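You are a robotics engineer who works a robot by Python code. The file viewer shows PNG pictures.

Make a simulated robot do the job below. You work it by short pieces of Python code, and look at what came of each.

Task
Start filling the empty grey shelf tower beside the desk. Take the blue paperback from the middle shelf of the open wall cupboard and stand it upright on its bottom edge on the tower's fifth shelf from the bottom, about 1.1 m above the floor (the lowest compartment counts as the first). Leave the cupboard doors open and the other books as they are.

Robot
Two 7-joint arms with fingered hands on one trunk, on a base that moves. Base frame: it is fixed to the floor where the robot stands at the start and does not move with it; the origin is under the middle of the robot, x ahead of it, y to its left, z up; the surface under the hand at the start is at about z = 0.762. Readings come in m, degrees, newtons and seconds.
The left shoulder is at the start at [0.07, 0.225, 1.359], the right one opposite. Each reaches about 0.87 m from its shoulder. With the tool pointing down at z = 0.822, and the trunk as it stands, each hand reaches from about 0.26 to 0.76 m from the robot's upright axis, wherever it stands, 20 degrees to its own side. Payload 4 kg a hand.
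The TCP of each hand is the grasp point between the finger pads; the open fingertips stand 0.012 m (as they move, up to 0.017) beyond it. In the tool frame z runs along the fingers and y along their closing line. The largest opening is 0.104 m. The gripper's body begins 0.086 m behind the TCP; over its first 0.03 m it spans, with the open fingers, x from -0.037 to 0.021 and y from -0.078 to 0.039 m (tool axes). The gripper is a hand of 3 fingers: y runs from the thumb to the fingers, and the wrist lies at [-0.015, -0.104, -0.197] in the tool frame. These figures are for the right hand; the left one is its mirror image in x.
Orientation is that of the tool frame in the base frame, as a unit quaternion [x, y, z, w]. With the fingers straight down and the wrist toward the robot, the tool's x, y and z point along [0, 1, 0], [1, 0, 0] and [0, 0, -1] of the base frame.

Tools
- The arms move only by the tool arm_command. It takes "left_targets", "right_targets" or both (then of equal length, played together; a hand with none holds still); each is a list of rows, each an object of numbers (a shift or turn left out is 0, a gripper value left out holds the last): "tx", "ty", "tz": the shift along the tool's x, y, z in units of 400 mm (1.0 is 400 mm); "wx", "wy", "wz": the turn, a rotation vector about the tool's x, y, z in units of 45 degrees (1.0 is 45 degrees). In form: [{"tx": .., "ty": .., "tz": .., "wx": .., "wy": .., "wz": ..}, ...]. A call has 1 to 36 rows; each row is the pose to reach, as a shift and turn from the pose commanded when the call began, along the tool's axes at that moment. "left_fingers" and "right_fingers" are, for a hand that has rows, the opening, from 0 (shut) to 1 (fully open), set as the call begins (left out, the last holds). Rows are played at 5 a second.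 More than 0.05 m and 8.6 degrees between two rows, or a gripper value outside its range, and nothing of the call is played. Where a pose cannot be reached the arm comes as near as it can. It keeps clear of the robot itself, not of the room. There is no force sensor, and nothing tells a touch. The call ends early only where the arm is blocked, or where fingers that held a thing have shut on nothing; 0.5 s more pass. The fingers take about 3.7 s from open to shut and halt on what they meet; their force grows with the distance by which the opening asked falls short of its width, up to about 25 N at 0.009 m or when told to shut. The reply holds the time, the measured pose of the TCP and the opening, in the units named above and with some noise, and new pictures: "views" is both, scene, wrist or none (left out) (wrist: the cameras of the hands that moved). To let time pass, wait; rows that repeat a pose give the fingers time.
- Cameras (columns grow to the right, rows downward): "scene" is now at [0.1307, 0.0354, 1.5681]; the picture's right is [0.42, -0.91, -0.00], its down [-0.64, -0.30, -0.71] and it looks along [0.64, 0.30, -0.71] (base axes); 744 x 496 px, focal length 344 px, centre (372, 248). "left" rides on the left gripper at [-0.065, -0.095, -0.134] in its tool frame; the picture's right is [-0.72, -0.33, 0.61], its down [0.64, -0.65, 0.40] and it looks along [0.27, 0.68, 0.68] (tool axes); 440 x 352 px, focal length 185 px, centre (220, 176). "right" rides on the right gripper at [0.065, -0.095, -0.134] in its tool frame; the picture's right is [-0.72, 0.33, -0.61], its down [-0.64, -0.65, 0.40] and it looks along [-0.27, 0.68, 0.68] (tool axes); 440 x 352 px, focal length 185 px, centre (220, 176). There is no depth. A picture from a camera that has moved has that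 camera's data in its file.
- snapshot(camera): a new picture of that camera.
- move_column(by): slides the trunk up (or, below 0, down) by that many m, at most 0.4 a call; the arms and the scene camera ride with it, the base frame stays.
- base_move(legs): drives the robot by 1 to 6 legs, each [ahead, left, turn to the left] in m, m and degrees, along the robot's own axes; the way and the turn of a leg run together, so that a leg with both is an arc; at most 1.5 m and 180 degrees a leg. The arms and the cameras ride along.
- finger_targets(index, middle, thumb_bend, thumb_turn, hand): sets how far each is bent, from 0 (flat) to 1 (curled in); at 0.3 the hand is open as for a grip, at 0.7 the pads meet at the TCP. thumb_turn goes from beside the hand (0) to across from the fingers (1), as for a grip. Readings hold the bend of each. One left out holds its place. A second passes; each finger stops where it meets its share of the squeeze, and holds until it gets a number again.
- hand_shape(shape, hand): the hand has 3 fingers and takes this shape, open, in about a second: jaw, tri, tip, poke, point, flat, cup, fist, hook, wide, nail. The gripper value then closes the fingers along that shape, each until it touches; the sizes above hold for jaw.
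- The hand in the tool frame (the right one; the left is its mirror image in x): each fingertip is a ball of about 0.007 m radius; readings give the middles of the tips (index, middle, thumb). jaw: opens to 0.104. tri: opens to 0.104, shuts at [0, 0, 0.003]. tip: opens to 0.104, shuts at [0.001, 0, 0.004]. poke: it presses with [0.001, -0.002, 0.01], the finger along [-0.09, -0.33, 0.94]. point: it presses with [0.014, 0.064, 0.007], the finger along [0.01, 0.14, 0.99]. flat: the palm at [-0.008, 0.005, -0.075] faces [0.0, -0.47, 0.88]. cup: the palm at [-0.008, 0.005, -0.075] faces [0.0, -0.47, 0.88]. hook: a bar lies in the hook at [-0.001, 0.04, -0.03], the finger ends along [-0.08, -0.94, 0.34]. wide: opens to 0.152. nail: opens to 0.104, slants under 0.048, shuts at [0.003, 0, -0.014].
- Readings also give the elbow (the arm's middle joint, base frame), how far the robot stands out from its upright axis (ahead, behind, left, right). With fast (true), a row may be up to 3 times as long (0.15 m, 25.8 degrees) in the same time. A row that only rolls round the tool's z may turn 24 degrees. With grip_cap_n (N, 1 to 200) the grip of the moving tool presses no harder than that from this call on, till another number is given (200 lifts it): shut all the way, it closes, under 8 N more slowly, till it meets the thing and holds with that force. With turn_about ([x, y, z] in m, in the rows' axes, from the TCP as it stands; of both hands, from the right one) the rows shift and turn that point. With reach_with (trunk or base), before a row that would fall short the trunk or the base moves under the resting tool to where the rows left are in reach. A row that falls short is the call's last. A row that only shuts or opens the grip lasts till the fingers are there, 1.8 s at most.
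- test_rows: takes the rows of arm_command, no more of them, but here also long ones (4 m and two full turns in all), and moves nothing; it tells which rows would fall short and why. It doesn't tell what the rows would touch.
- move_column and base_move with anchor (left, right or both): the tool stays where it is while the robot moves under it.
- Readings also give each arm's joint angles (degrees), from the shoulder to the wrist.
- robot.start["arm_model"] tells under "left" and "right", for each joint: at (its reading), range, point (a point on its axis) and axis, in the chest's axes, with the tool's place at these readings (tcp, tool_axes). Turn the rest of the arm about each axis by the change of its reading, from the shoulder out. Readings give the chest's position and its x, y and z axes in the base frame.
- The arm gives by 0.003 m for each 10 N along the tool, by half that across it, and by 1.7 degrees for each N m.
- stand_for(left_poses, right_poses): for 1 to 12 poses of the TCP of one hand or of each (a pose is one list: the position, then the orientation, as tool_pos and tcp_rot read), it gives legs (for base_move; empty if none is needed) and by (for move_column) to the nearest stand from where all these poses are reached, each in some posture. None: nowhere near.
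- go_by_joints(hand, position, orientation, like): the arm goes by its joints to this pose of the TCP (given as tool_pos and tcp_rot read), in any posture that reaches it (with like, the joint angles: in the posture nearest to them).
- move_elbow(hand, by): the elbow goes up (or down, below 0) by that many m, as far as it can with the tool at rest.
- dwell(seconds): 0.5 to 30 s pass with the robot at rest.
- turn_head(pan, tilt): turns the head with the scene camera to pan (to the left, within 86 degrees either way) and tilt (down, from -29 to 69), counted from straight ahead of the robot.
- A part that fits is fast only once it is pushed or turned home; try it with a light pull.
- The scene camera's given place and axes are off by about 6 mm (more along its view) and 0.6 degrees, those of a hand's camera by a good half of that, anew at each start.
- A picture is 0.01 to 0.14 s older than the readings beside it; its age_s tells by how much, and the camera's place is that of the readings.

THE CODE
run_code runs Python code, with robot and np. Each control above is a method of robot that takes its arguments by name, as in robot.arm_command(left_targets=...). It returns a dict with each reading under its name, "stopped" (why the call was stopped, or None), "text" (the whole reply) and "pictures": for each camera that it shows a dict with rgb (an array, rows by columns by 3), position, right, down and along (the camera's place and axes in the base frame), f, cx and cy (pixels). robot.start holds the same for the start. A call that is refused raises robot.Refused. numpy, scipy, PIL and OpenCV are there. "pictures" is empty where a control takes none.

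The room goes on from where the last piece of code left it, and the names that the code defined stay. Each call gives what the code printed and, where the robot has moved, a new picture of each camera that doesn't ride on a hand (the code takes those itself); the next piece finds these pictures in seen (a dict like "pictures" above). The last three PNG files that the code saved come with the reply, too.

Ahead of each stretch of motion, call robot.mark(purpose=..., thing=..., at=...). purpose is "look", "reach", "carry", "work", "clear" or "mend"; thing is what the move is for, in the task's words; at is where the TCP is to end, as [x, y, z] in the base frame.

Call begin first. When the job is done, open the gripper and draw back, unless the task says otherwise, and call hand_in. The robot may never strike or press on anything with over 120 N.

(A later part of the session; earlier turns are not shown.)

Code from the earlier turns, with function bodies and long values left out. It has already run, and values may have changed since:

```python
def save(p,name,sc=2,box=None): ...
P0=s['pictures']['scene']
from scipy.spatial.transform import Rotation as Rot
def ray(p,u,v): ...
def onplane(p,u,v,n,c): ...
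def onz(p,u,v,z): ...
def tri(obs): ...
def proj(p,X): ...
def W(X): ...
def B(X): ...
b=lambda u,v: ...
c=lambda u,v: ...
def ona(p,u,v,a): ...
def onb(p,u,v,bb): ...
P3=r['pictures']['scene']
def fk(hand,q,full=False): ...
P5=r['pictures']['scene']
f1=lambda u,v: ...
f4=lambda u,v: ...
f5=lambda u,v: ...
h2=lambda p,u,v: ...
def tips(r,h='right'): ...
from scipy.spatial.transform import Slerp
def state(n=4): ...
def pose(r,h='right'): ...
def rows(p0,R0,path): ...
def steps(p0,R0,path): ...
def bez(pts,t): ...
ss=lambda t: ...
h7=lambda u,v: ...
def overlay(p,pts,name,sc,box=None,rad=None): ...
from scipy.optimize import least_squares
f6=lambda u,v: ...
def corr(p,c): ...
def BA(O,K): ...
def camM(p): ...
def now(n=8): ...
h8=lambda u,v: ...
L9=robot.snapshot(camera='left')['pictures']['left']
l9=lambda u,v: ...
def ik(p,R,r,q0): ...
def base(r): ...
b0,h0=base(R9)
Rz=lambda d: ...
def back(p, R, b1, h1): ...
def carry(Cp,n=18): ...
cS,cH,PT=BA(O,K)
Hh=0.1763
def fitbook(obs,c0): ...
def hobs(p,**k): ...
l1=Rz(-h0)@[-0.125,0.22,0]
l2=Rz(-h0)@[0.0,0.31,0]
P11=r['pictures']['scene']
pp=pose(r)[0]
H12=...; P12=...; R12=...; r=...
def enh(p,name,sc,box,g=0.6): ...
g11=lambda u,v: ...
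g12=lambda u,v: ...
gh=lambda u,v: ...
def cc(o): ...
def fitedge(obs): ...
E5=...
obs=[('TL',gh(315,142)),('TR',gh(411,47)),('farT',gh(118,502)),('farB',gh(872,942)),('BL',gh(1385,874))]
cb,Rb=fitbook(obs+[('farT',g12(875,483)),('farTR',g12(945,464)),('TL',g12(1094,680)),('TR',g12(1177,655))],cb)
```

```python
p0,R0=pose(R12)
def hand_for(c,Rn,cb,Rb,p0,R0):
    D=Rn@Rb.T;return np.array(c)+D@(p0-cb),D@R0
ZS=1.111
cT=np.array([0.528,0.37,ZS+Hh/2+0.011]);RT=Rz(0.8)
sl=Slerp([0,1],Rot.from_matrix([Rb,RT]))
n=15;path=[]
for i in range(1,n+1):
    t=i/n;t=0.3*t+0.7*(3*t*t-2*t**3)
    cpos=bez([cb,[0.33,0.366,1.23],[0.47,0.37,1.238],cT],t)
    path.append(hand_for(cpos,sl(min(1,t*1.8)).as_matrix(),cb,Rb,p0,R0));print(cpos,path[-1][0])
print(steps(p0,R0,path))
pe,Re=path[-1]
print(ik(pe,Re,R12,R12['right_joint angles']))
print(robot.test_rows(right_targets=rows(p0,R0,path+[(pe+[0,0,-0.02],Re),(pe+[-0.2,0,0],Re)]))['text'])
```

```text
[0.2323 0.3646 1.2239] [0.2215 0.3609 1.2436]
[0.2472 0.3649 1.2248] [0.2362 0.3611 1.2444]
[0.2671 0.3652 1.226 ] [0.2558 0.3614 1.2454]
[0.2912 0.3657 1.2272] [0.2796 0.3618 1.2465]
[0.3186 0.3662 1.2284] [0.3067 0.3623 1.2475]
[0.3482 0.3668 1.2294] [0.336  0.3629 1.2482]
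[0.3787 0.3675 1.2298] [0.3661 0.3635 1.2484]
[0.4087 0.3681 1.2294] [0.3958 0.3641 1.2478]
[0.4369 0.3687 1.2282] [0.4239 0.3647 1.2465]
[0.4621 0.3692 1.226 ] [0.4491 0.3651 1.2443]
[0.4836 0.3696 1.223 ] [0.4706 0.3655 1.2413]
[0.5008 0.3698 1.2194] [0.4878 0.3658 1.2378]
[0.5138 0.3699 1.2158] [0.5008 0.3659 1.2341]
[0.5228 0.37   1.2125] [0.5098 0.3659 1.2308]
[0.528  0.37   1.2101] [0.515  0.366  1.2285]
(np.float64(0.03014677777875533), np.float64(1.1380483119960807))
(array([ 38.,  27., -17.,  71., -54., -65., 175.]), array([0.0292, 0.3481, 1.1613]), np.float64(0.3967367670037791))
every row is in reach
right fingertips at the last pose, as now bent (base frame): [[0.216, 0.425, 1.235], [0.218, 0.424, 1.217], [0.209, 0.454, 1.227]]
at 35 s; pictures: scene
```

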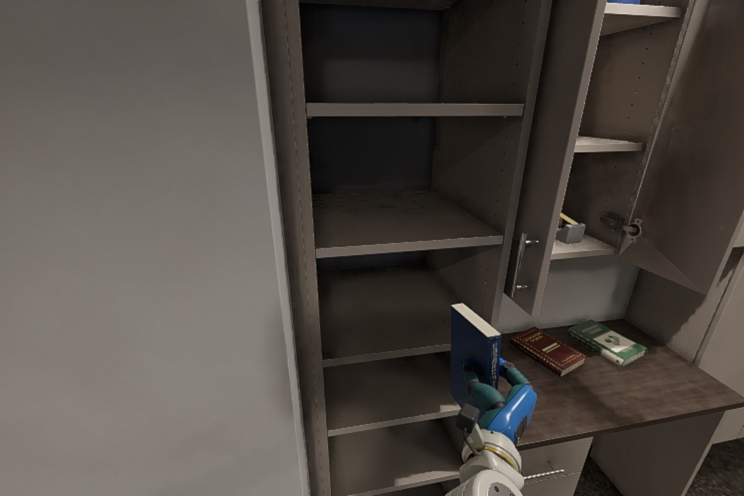

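```python
robot.mark(purpose="carry",thing="blue paperback",at=[float(v) for v in B(pe+[0,0,-0.012])])
r=robot.arm_command(right_targets=rows(p0,R0,path),views='both');R13=r
print(r['text']);print(pose(r),pe,Re)
P13=r['pictures']['scene'];H13=r['pictures']['right']
enh(P13,'a.png',6,(320,240,500,410));enh(H13,'b.png',3,None,0.8);enh(H13,'h.png',6,(110,130,360,310))
```

```text
clock: 39.1
left_tool_pos: [-0.1239, 0.9202, 0.9866]
left_tcp_rot: [0.538, 0.843, -0.001, -0.001]
left_grip_width: 0.1037
left_shape: jaw
left_bend: [0.3, 0.3, 0.3, 0.97]
left_fingertips: [[-0.0061, 0.0575, 0.0028], [0.0109, 0.0593, 0.0046], [0.0001, -0.0586, 0.0016]]
left_joint angles: [-1.0, 18.1, -9.7, 123.7, 8.1, -82.8, 17.6]
left_elbow: [-0.5201, 0.8504, 1.062]
right_tool_pos: [0.405, 0.485, 1.2284]
right_tcp_rot: [0.665, 0.067, 0.737, -0.102]
right_grip_width: 0.0118
right_shape: jaw
right_bend: [0.65, 0.68, 0.62, 1.0]
right_fingertips: [[0.0013, 0.0128, 0.004], [-0.0119, 0.0111, 0.0033], [0.0036, -0.0179, 0.0027]]
right_joint angles: [36.2, 23.3, -11.0, 72.2, -57.6, -61.6, 172.1]
right_elbow: [-0.0695, 0.3574, 1.1513]
right joints allow a turn about the tool's z of: [210.0, -360.0]
trunk travel left (down, up): [-0.781, 0.159]
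robot x, y, heading: [-0.4718, 0.5208, 24.8]
stands out: [0.798, 0.332, 0.384, 0.449]
chest position: [-0.4677, 0.5247, 1.366]
chest axes: [[0.908, 0.419, -0.0028], [-0.419, 0.908, 0.0004], [0.0027, 0.0008, 1.0]]
head pan, tilt: [-22.0, 21.9]
(array([0.5167, 0.3637, 1.2284]), array([[-0.1076, -0.0199,  0.994 ],
       [-0.0345, -0.9991, -0.0237],
       [ 0.9936, -0.0369,  0.1068]])) [0.515  0.366  1.2285] [[-0.1088 -0.0175  0.9939]
 [-0.0366 -0.9991 -0.0216]
 [ 0.9934 -0.0387  0.1081]]
at 39 s; pictures: scene, a.png, b.png, h.png
```

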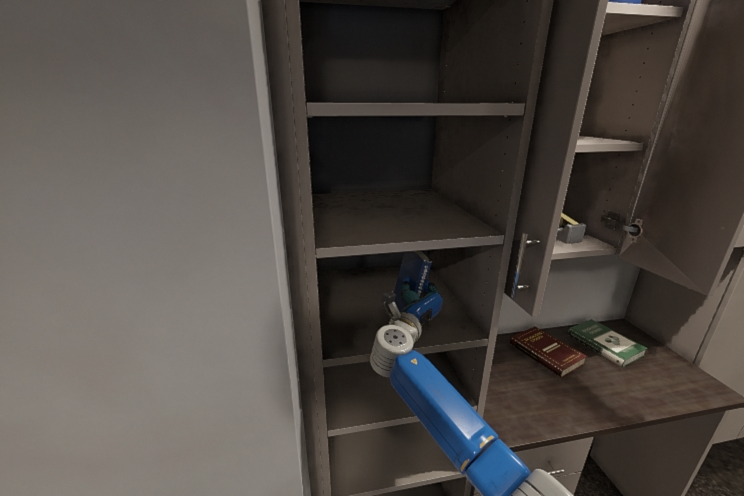

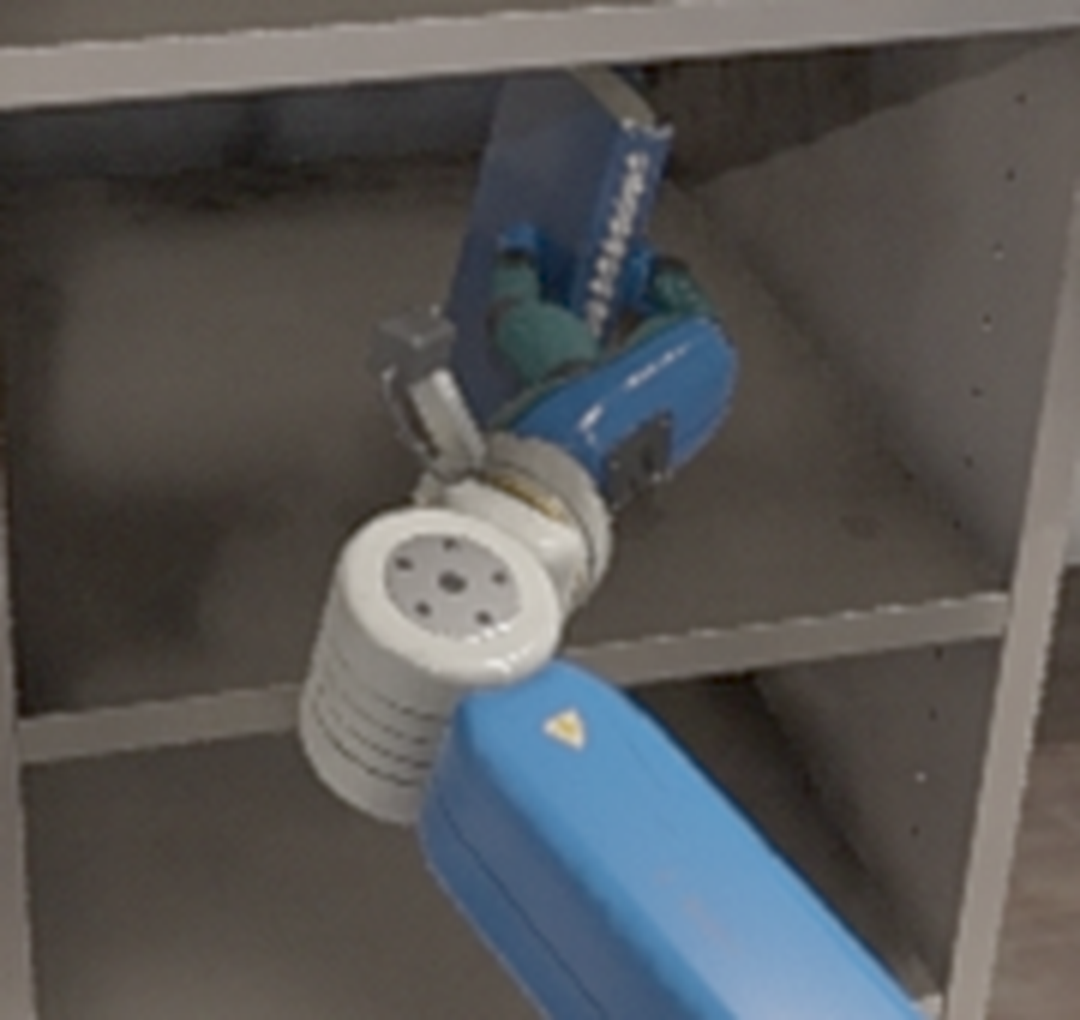

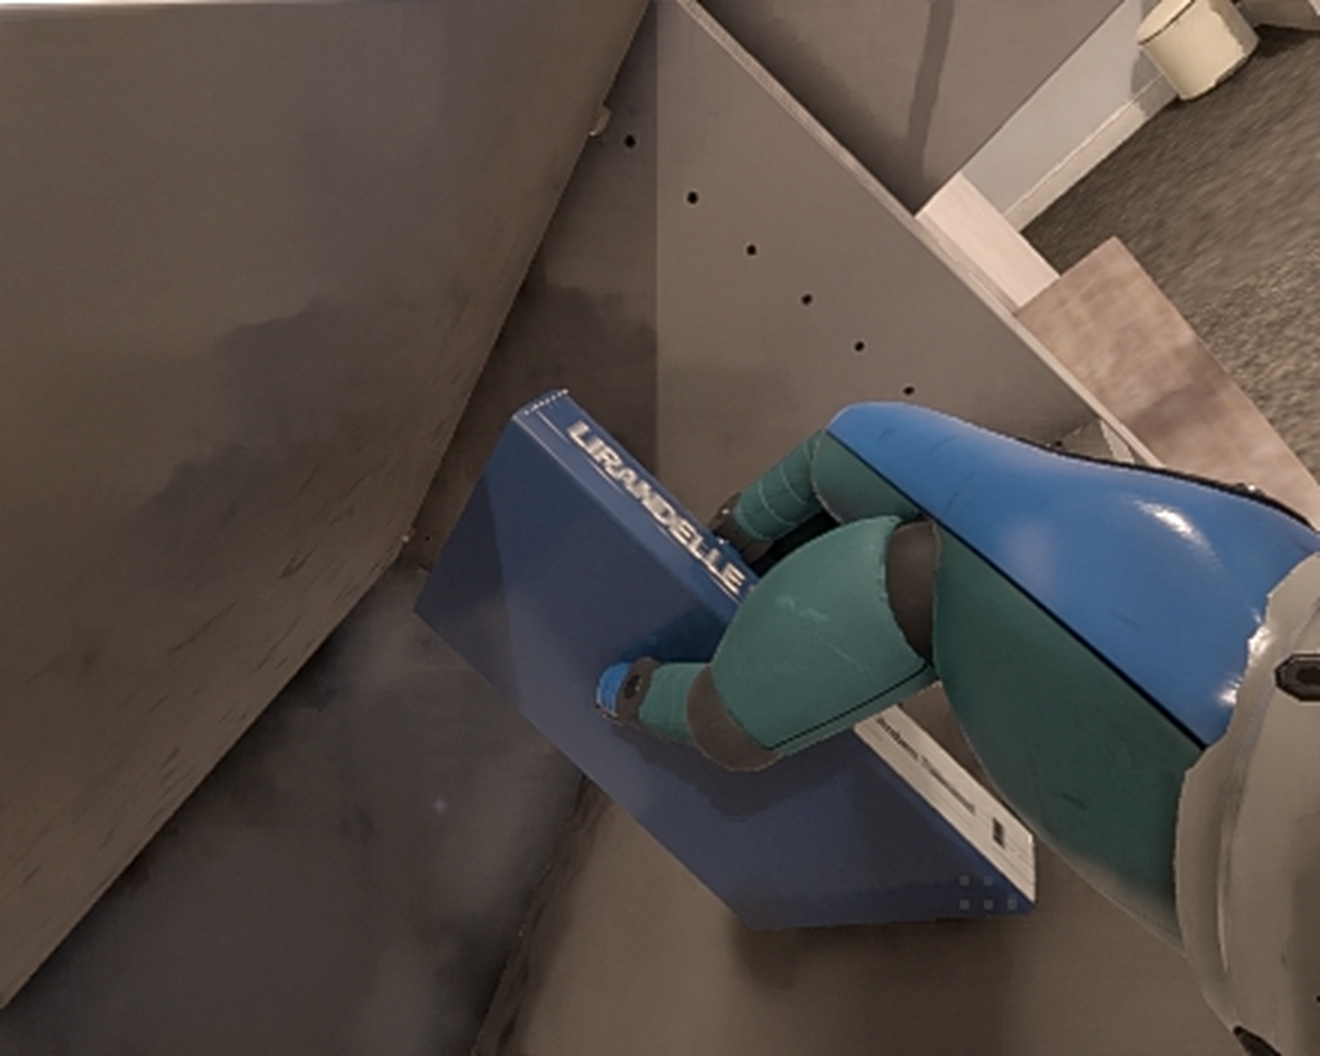

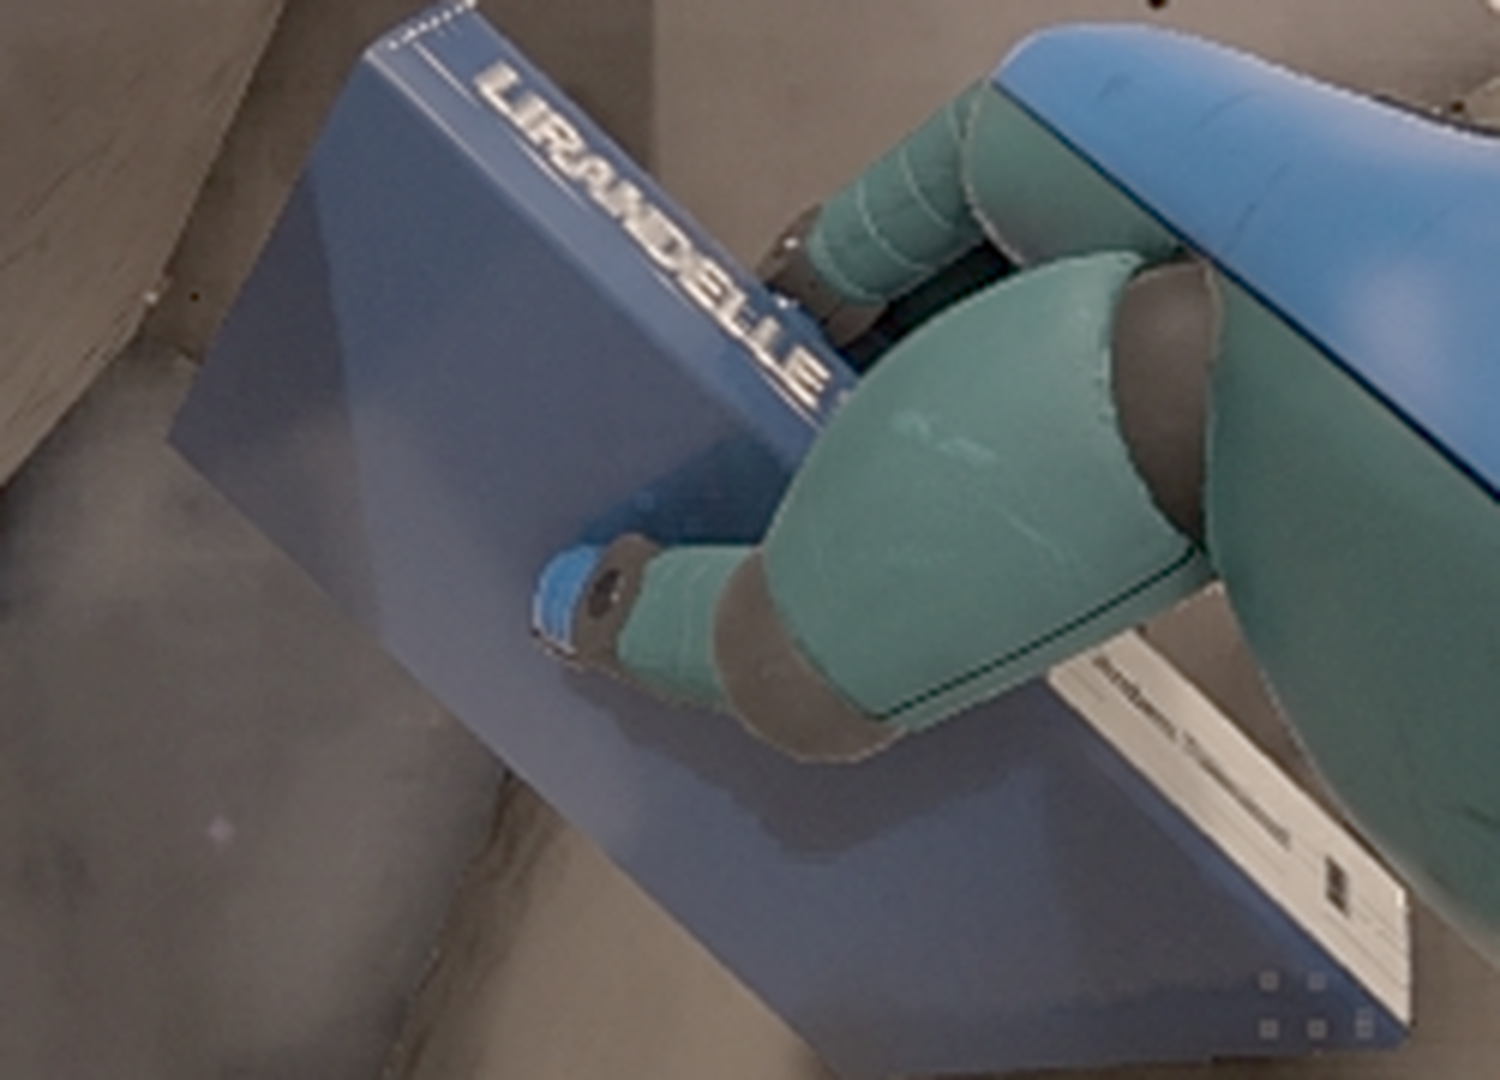

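```python
cb,Rb=fitbook(hobs(H13,TL=(510,417),TR=(568,389),farT=(413,610),farB=(752,930),BL=(1034,911)),pose(R13)[0])
import time
ims=[]
for i in range(4):
    x=robot.snapshot(camera='right');print(x['text'][:200]);ims.append(x['pictures']['right']);time.sleep(0.3)
print([np.abs(ims[i]['rgb'].astype(float)-H13['rgb']).mean() for i in range(4)])
enh(ims[-1],'h.png',3,None,0.8)
```

```text
centre [0.5283 0.3733 1.2094] roll,pitch,yaw [13.7018  1.5032  2.0528] rms 0.64 bottom z [np.float64(1.1277), np.float64(1.1227), np.float64(1.1249), np.float64(1.1199)]
taken
taken
taken
taken
[np.float64(8.445043474517906), np.float64(4.071717889118458), np.float64(0.9888644972451791), np.float64(2.6963756887052344)]
at 39 s; pictures: h.png
```

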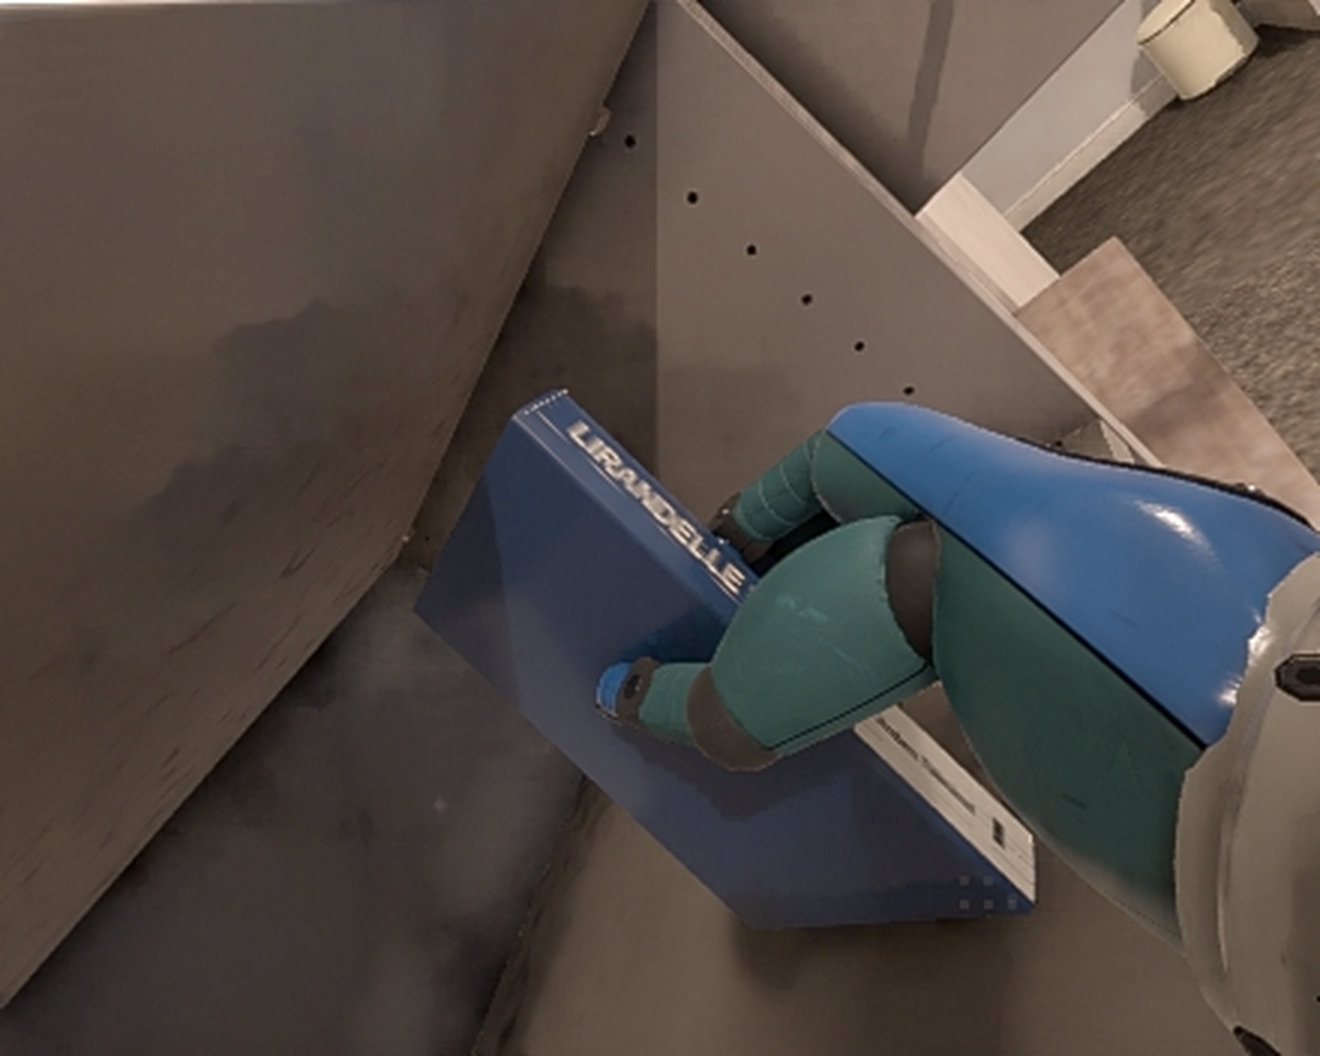

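```python
p0,R0=pose(R13)
Rx=lambda d:Rot.from_euler('x',d,degrees=True).as_matrix()
path=[(p0+np.array([0,0,-0.002])*i/5,Rx(-4*i/5)@R0) for i in range(1,6)]
r=robot.arm_command(right_targets=rows(p0,R0,path),grip_cap_n=8,views='both');R14=r
def rep(r): print(r['stopped'],r['clock'],pose(r)[0],Rot.from_matrix(pose(r)[1]@np.array([[0,0,1],[0,-1,0],[1,0,0.]])).as_euler('xyz',degrees=True),r['right_grip_width'],r['right_bend'],r['right_fingertips'],r['right_joint angles'])
rep(R12);rep(R13);rep(r)
P14=r['pictures']['scene'];H14=r['pictures']['right']
enh(P14,'a.png',6,(320,240,500,410));enh(H14,'b.png',3,None,0.7)
```

```text
None 35.5 [0.2122 0.3608 1.2431] [-0.0689  0.0915  1.0081] 0.0117 [0.66, 0.65, 0.62, 1.0] [[0.0068, 0.011, 0.003], [-0.0112, 0.0128, 0.0037], [-0.0014, -0.0184, 0.0023]] [-5.2, 34.4, -17.1, 141.1, -52.8, -87.3, 151.0]
None 39.1 [0.5167 0.3637 1.2284] [ 2.1264 -6.1325 -1.3671] 0.0118 [0.65, 0.68, 0.62, 1.0] [[0.0013, 0.0128, 0.004], [-0.0119, 0.0111, 0.0033], [0.0036, -0.0179, 0.0027]] [36.2, 23.3, -11.0, 72.2, -57.6, -61.6, 172.1]
None 41.1 [0.5157 0.3669 1.2257] [-1.6204 -6.4958 -0.9196] 0.013 [0.65, 0.65, 0.62, 1.0] [[0.0072, 0.0126, 0.005], [-0.0123, 0.0133, 0.0041], [0.001, -0.019, 0.0026]] [35.9, 23.9, -12.6, 71.1, -60.5, -61.2, 172.9]
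at 41 s; pictures: scene, a.png, b.png
```

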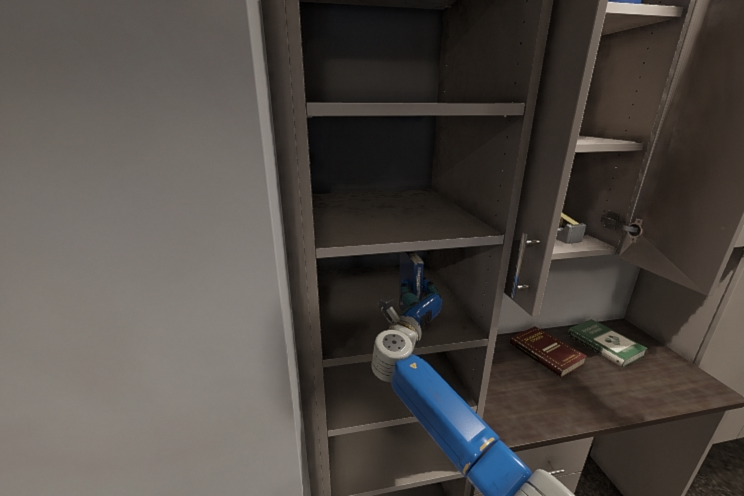

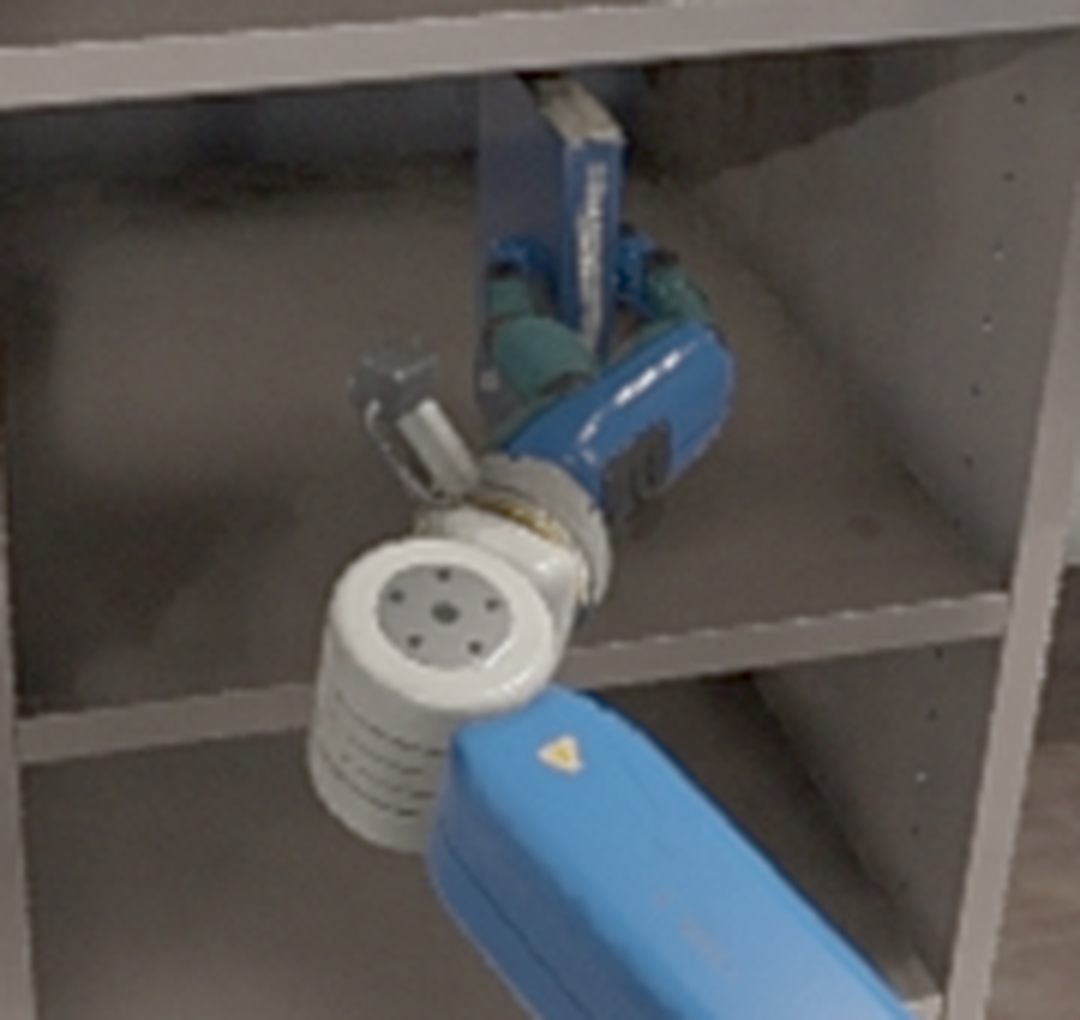

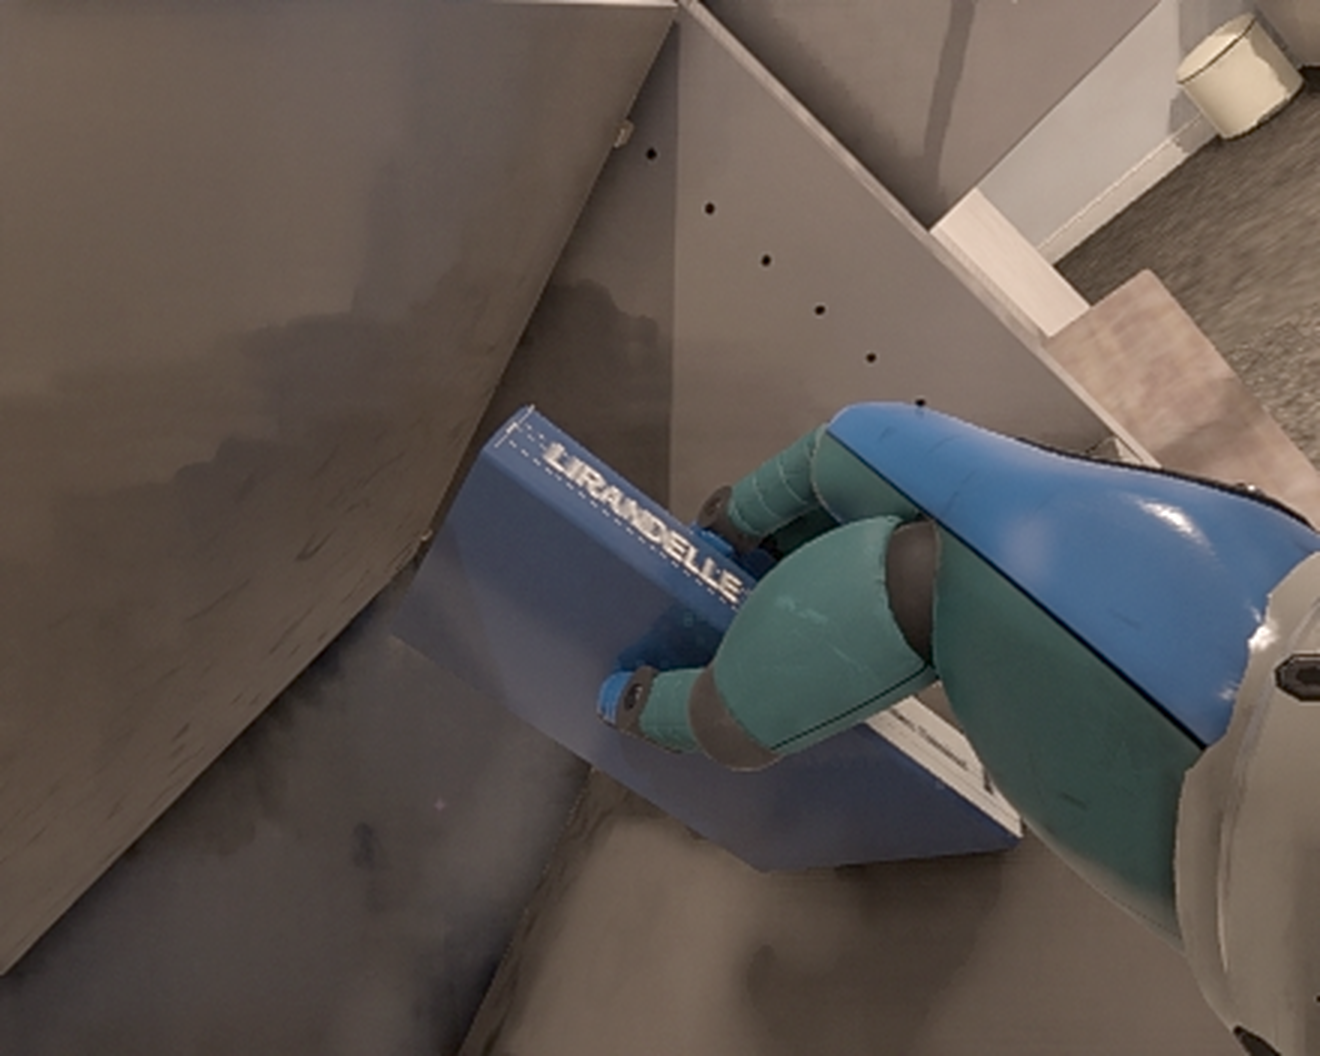

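```python
cb,Rb=fitbook(hobs(H14,TL=(482,449),TR=(532,403),farT=(388,633),farB=(763,873),BL=(1021,843)),pose(R14)[0])
g=lambda p,u,v:(p,320+u/6,240+v/6)
fitedge(E5+[g(P14,1008,593),g(P14,20,718),(H14,1113/3,437/3),(H13,1102/3,420/3)])
print(W(tri([cc(g(P14,1008,593)),cc((H14,1113/3,437/3)),cc((H13,1102/3,420/3))])[0]))
for (a1,a2,a3) in [((1021,98),(651,154),(630,141)),((1010,175),(709,208),(692,198)),((975,393),(871,357),(859,346)),((968,462),(920,402),(909,390))]:
    X,e=tri([cc(g(P14,*a1)),cc((H14,a2[0]/3,a2[1]/3)),cc((H13,a3[0]/3,a3[1]/3))]);print(W(X),e)
H14b=robot.snapshot(camera='right')['pictures']['right'];enh(H14b,'h.png',3,None,0.7)
```

```text
centre [0.5272 0.3694 1.2075] roll,pitch,yaw [-1.1701  0.2286  0.7218] rms 0.32 bottom z [np.float64(1.1194), np.float64(1.1198), np.float64(1.1189), np.float64(1.1194)]
[0.4219 1.1124 0.0197] [ 0.  -0.   0.1  0.3 -0.1 -0.6  0.   0.2 -0.7  0.3 -0.4  0.1  0.7 -0.1
  0.1  2. ]
[0.4188 0.2122 1.111 ]
[0.4513 0.2268 1.324 ] [array([-3.5, -5.9]), array([ 5.8, -0. ]), array([ 7.2, -1.2])]
[0.4518 0.2257 1.2944] [array([-3.1, -6.5]), array([6.1, 0.5]), array([ 7.4, -1.1])]
[0.4541 0.2207 1.2024] [array([-0.8, -7.5]), array([6.3, 1.9]), array([7.4, 0.6])]
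[0.4561 0.2159 1.1695] [array([ 0.1, -7.5]), array([6.3, 2.6]), array([7. , 1.2])]
at 41 s; pictures: h.png
```

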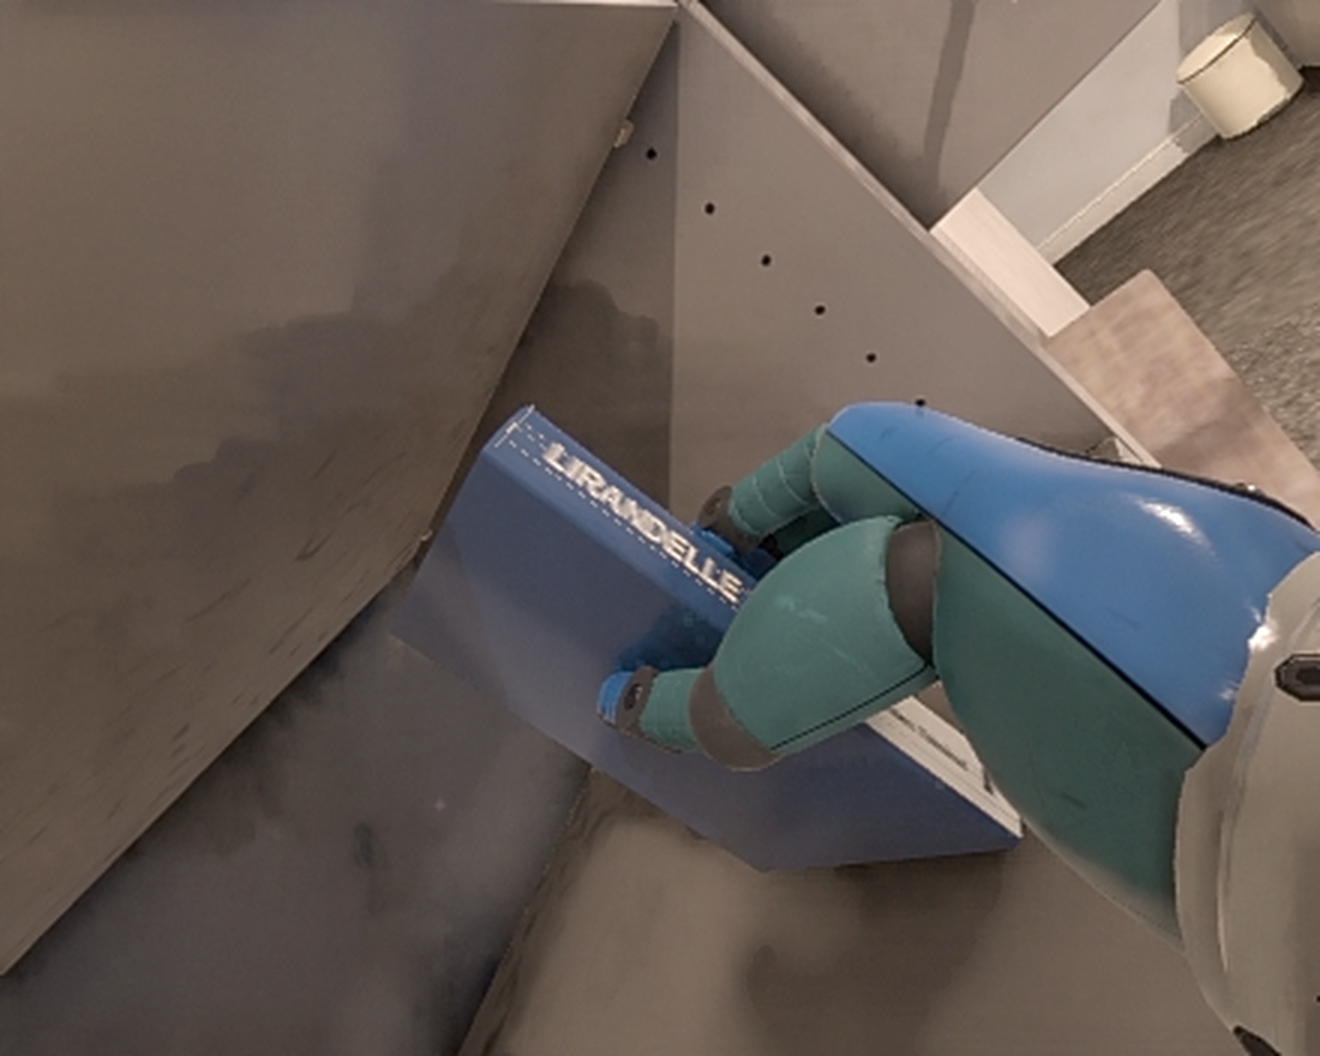

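```python
p0,R0=pose(R14)
path=[(p0+np.array([0,0,-0.0097])*t,Rx(0.7*min(1,t*1.5))@R0) for t in (0.3,0.6,0.85,1.0)]
robot.mark(purpose="carry",thing="blue paperback",at=[float(v) for v in B(path[-1][0])])
r=robot.arm_command(right_targets=rows(p0,R0,path),views='both');R15=r
rep(r)
P15=r['pictures']['scene'];H15=r['pictures']['right']
enh(P15,'a.png',6,(320,240,500,410));enh(H15,'b.png',3,None,0.7)
```

```text
None 42.2 [0.5156 0.3655 1.218 ] [-1.1922 -6.3865 -1.0256] 0.0129 [0.65, 0.65, 0.62, 1.0] [[0.0072, 0.0126, 0.005], [-0.0123, 0.0133, 0.0041], [0.001, -0.019, 0.0026]] [35.1, 19.8, -7.0, 70.1, -65.3, -57.4, 172.1]
at 42 s; pictures: scene, a.png, b.png
```

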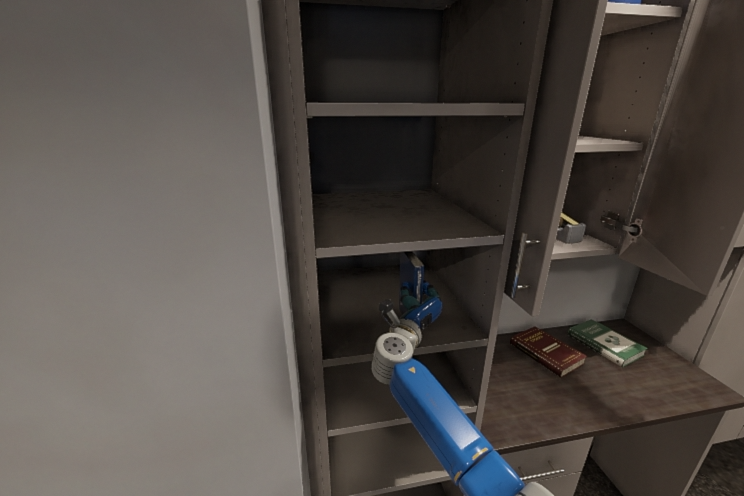

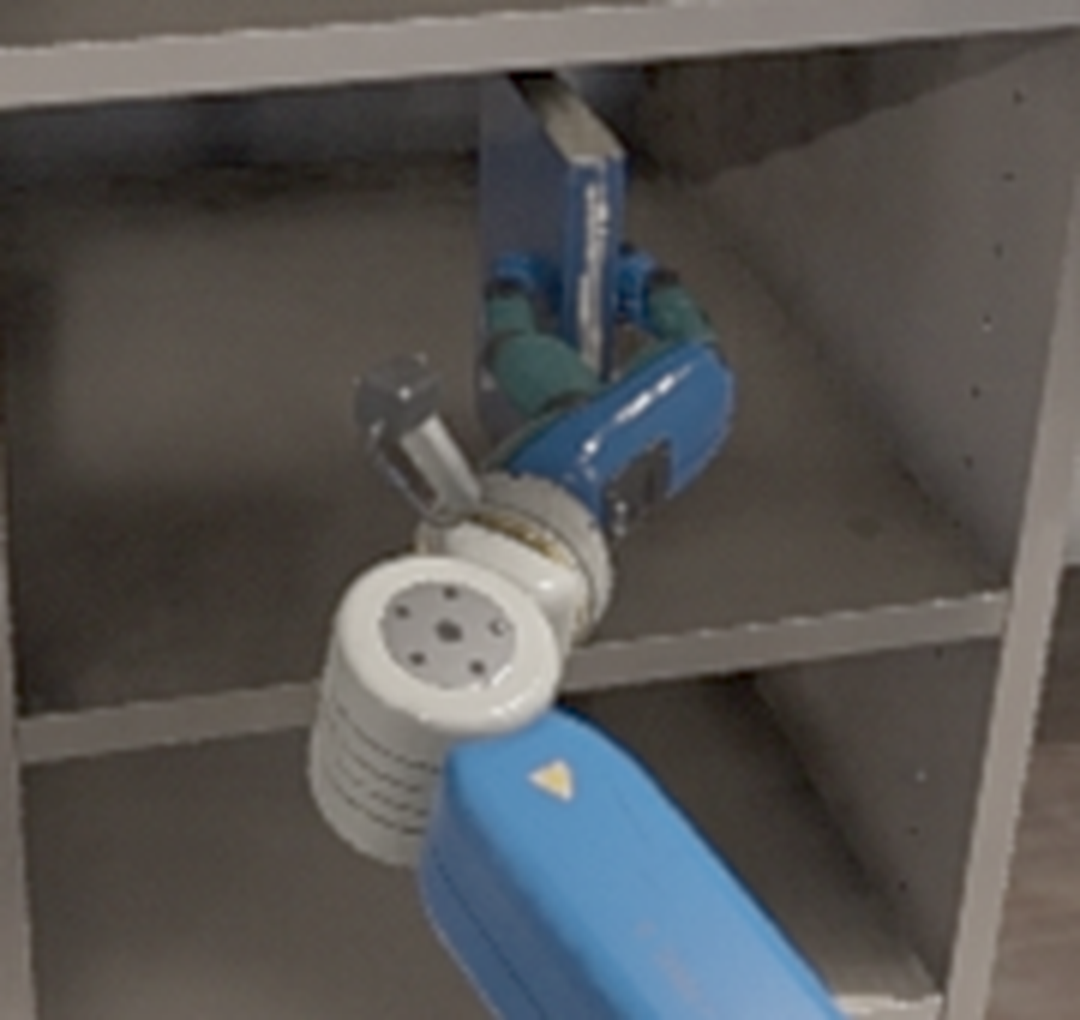

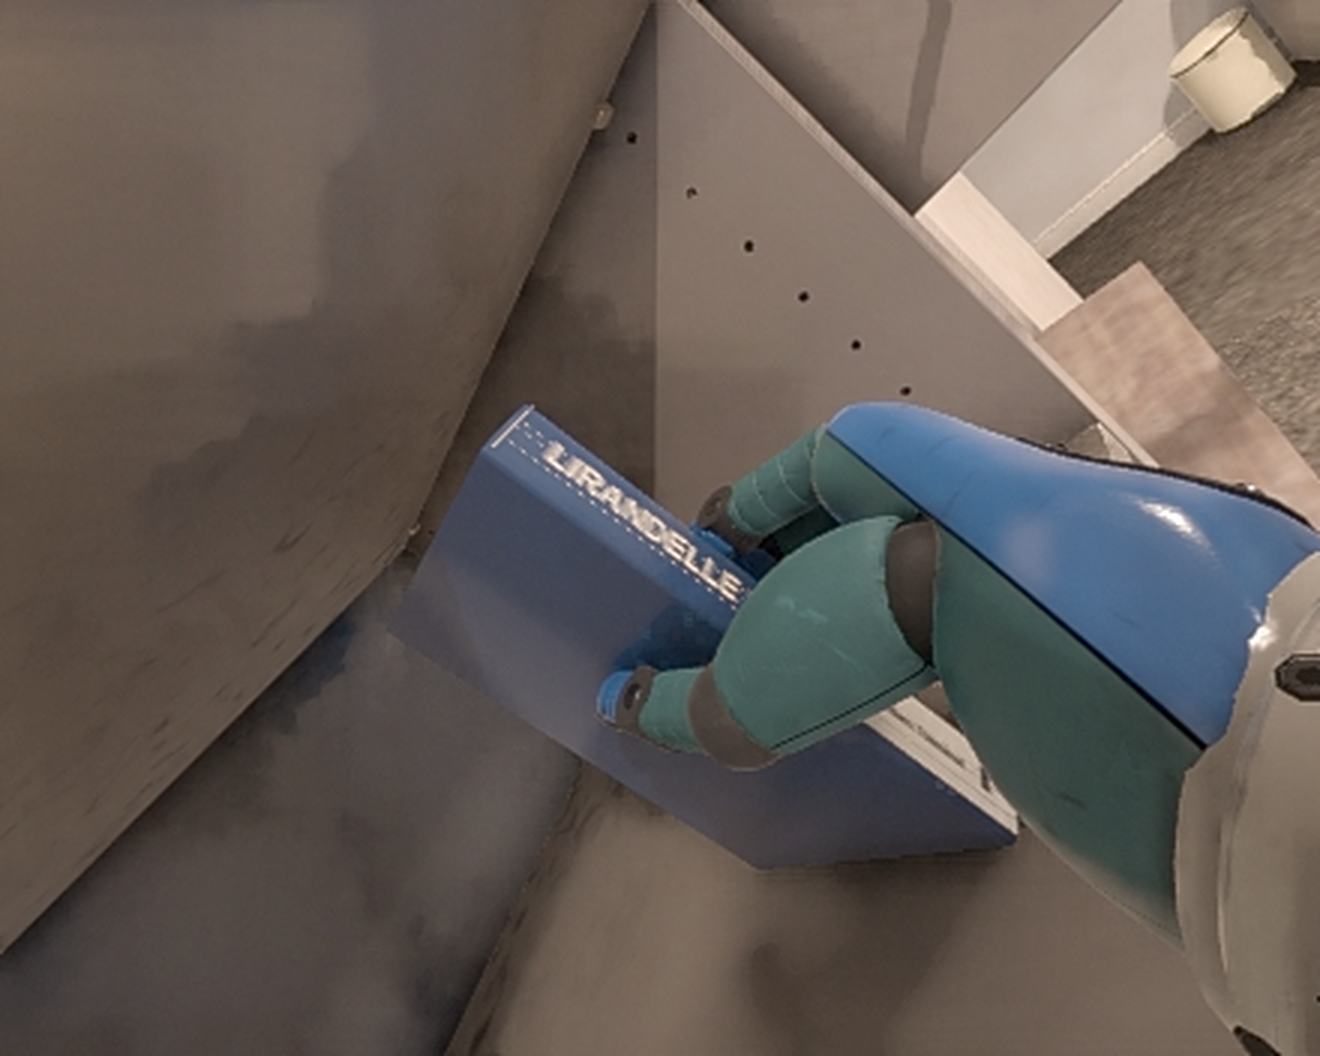

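```python
cb,Rb=fitbook(hobs(H15,TL=(482,448),TR=(533,402),farT=(387,630),farB=(760,871),BL=(1018,841)),pose(R15)[0])
enh(H14,'a.png',10,(235,255,355,305));enh(H15,'b.png',10,(235,255,355,305))
```

```text
centre [0.5269 0.3694 1.1998] roll,pitch,yaw [-0.8298  0.0935  0.6347] rms 0.4 bottom z [np.float64(1.1116), np.float64(1.1119), np.float64(1.1115), np.float64(1.1118)]
at 42 s; pictures: a.png, b.png
```

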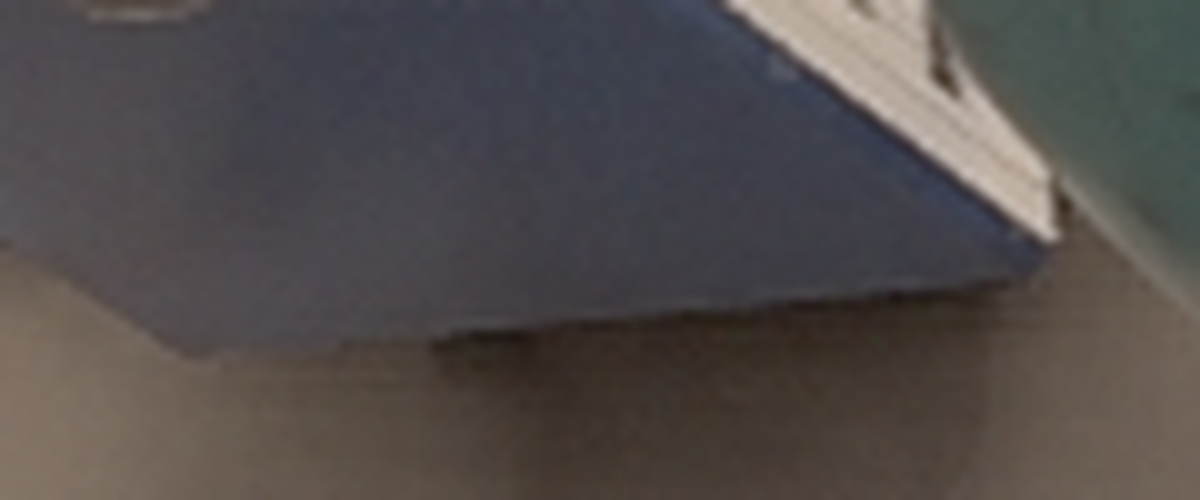

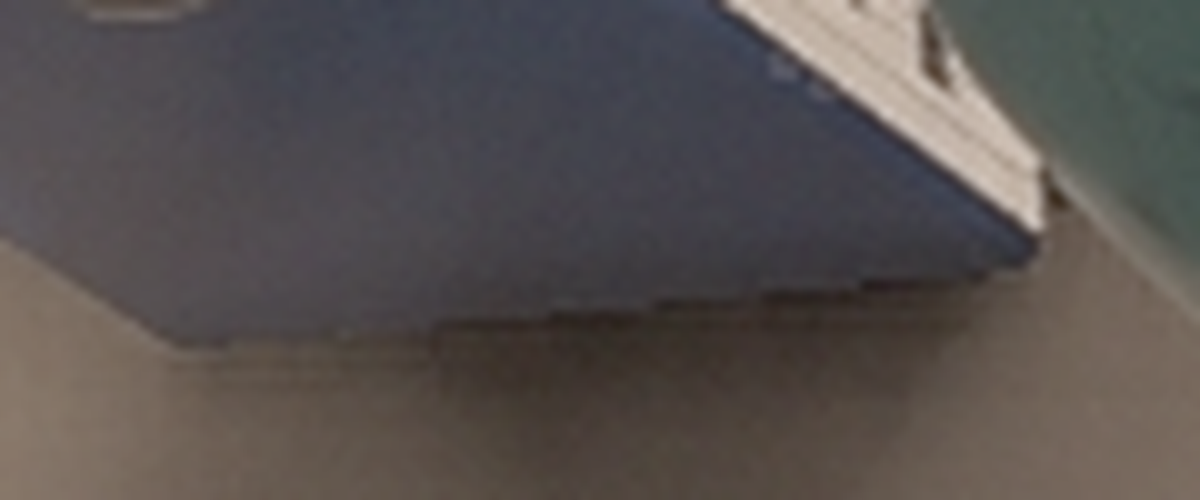

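```python
robot.mark(purpose="clear",thing="blue paperback",at=[float(v) for v in B([0.30,0.366,1.24])])
r=robot.arm_command(right_targets=[dict(tx=0.0)],right_fingers=0.65,views='both');R16=r
rep(r)
P16=r['pictures']['scene'];H16=r['pictures']['right']
enh(P16,'a.png',6,(320,240,500,410));enh(H16,'b.png',3,None,0.7)
```

```text
None 43.6 [0.5143 0.3659 1.2156] [-1.2688 -6.2992 -0.9319] 0.0662 [0.44, 0.44, 0.45, 0.99] [[0.0058, 0.041, 0.0039], [-0.0107, 0.0406, 0.0042], [-0.0003, -0.0422, 0.0029]] [35.0, 19.8, -7.1, 69.9, -65.5, -57.4, 172.4]
at 44 s; pictures: scene, a.png, b.png
```

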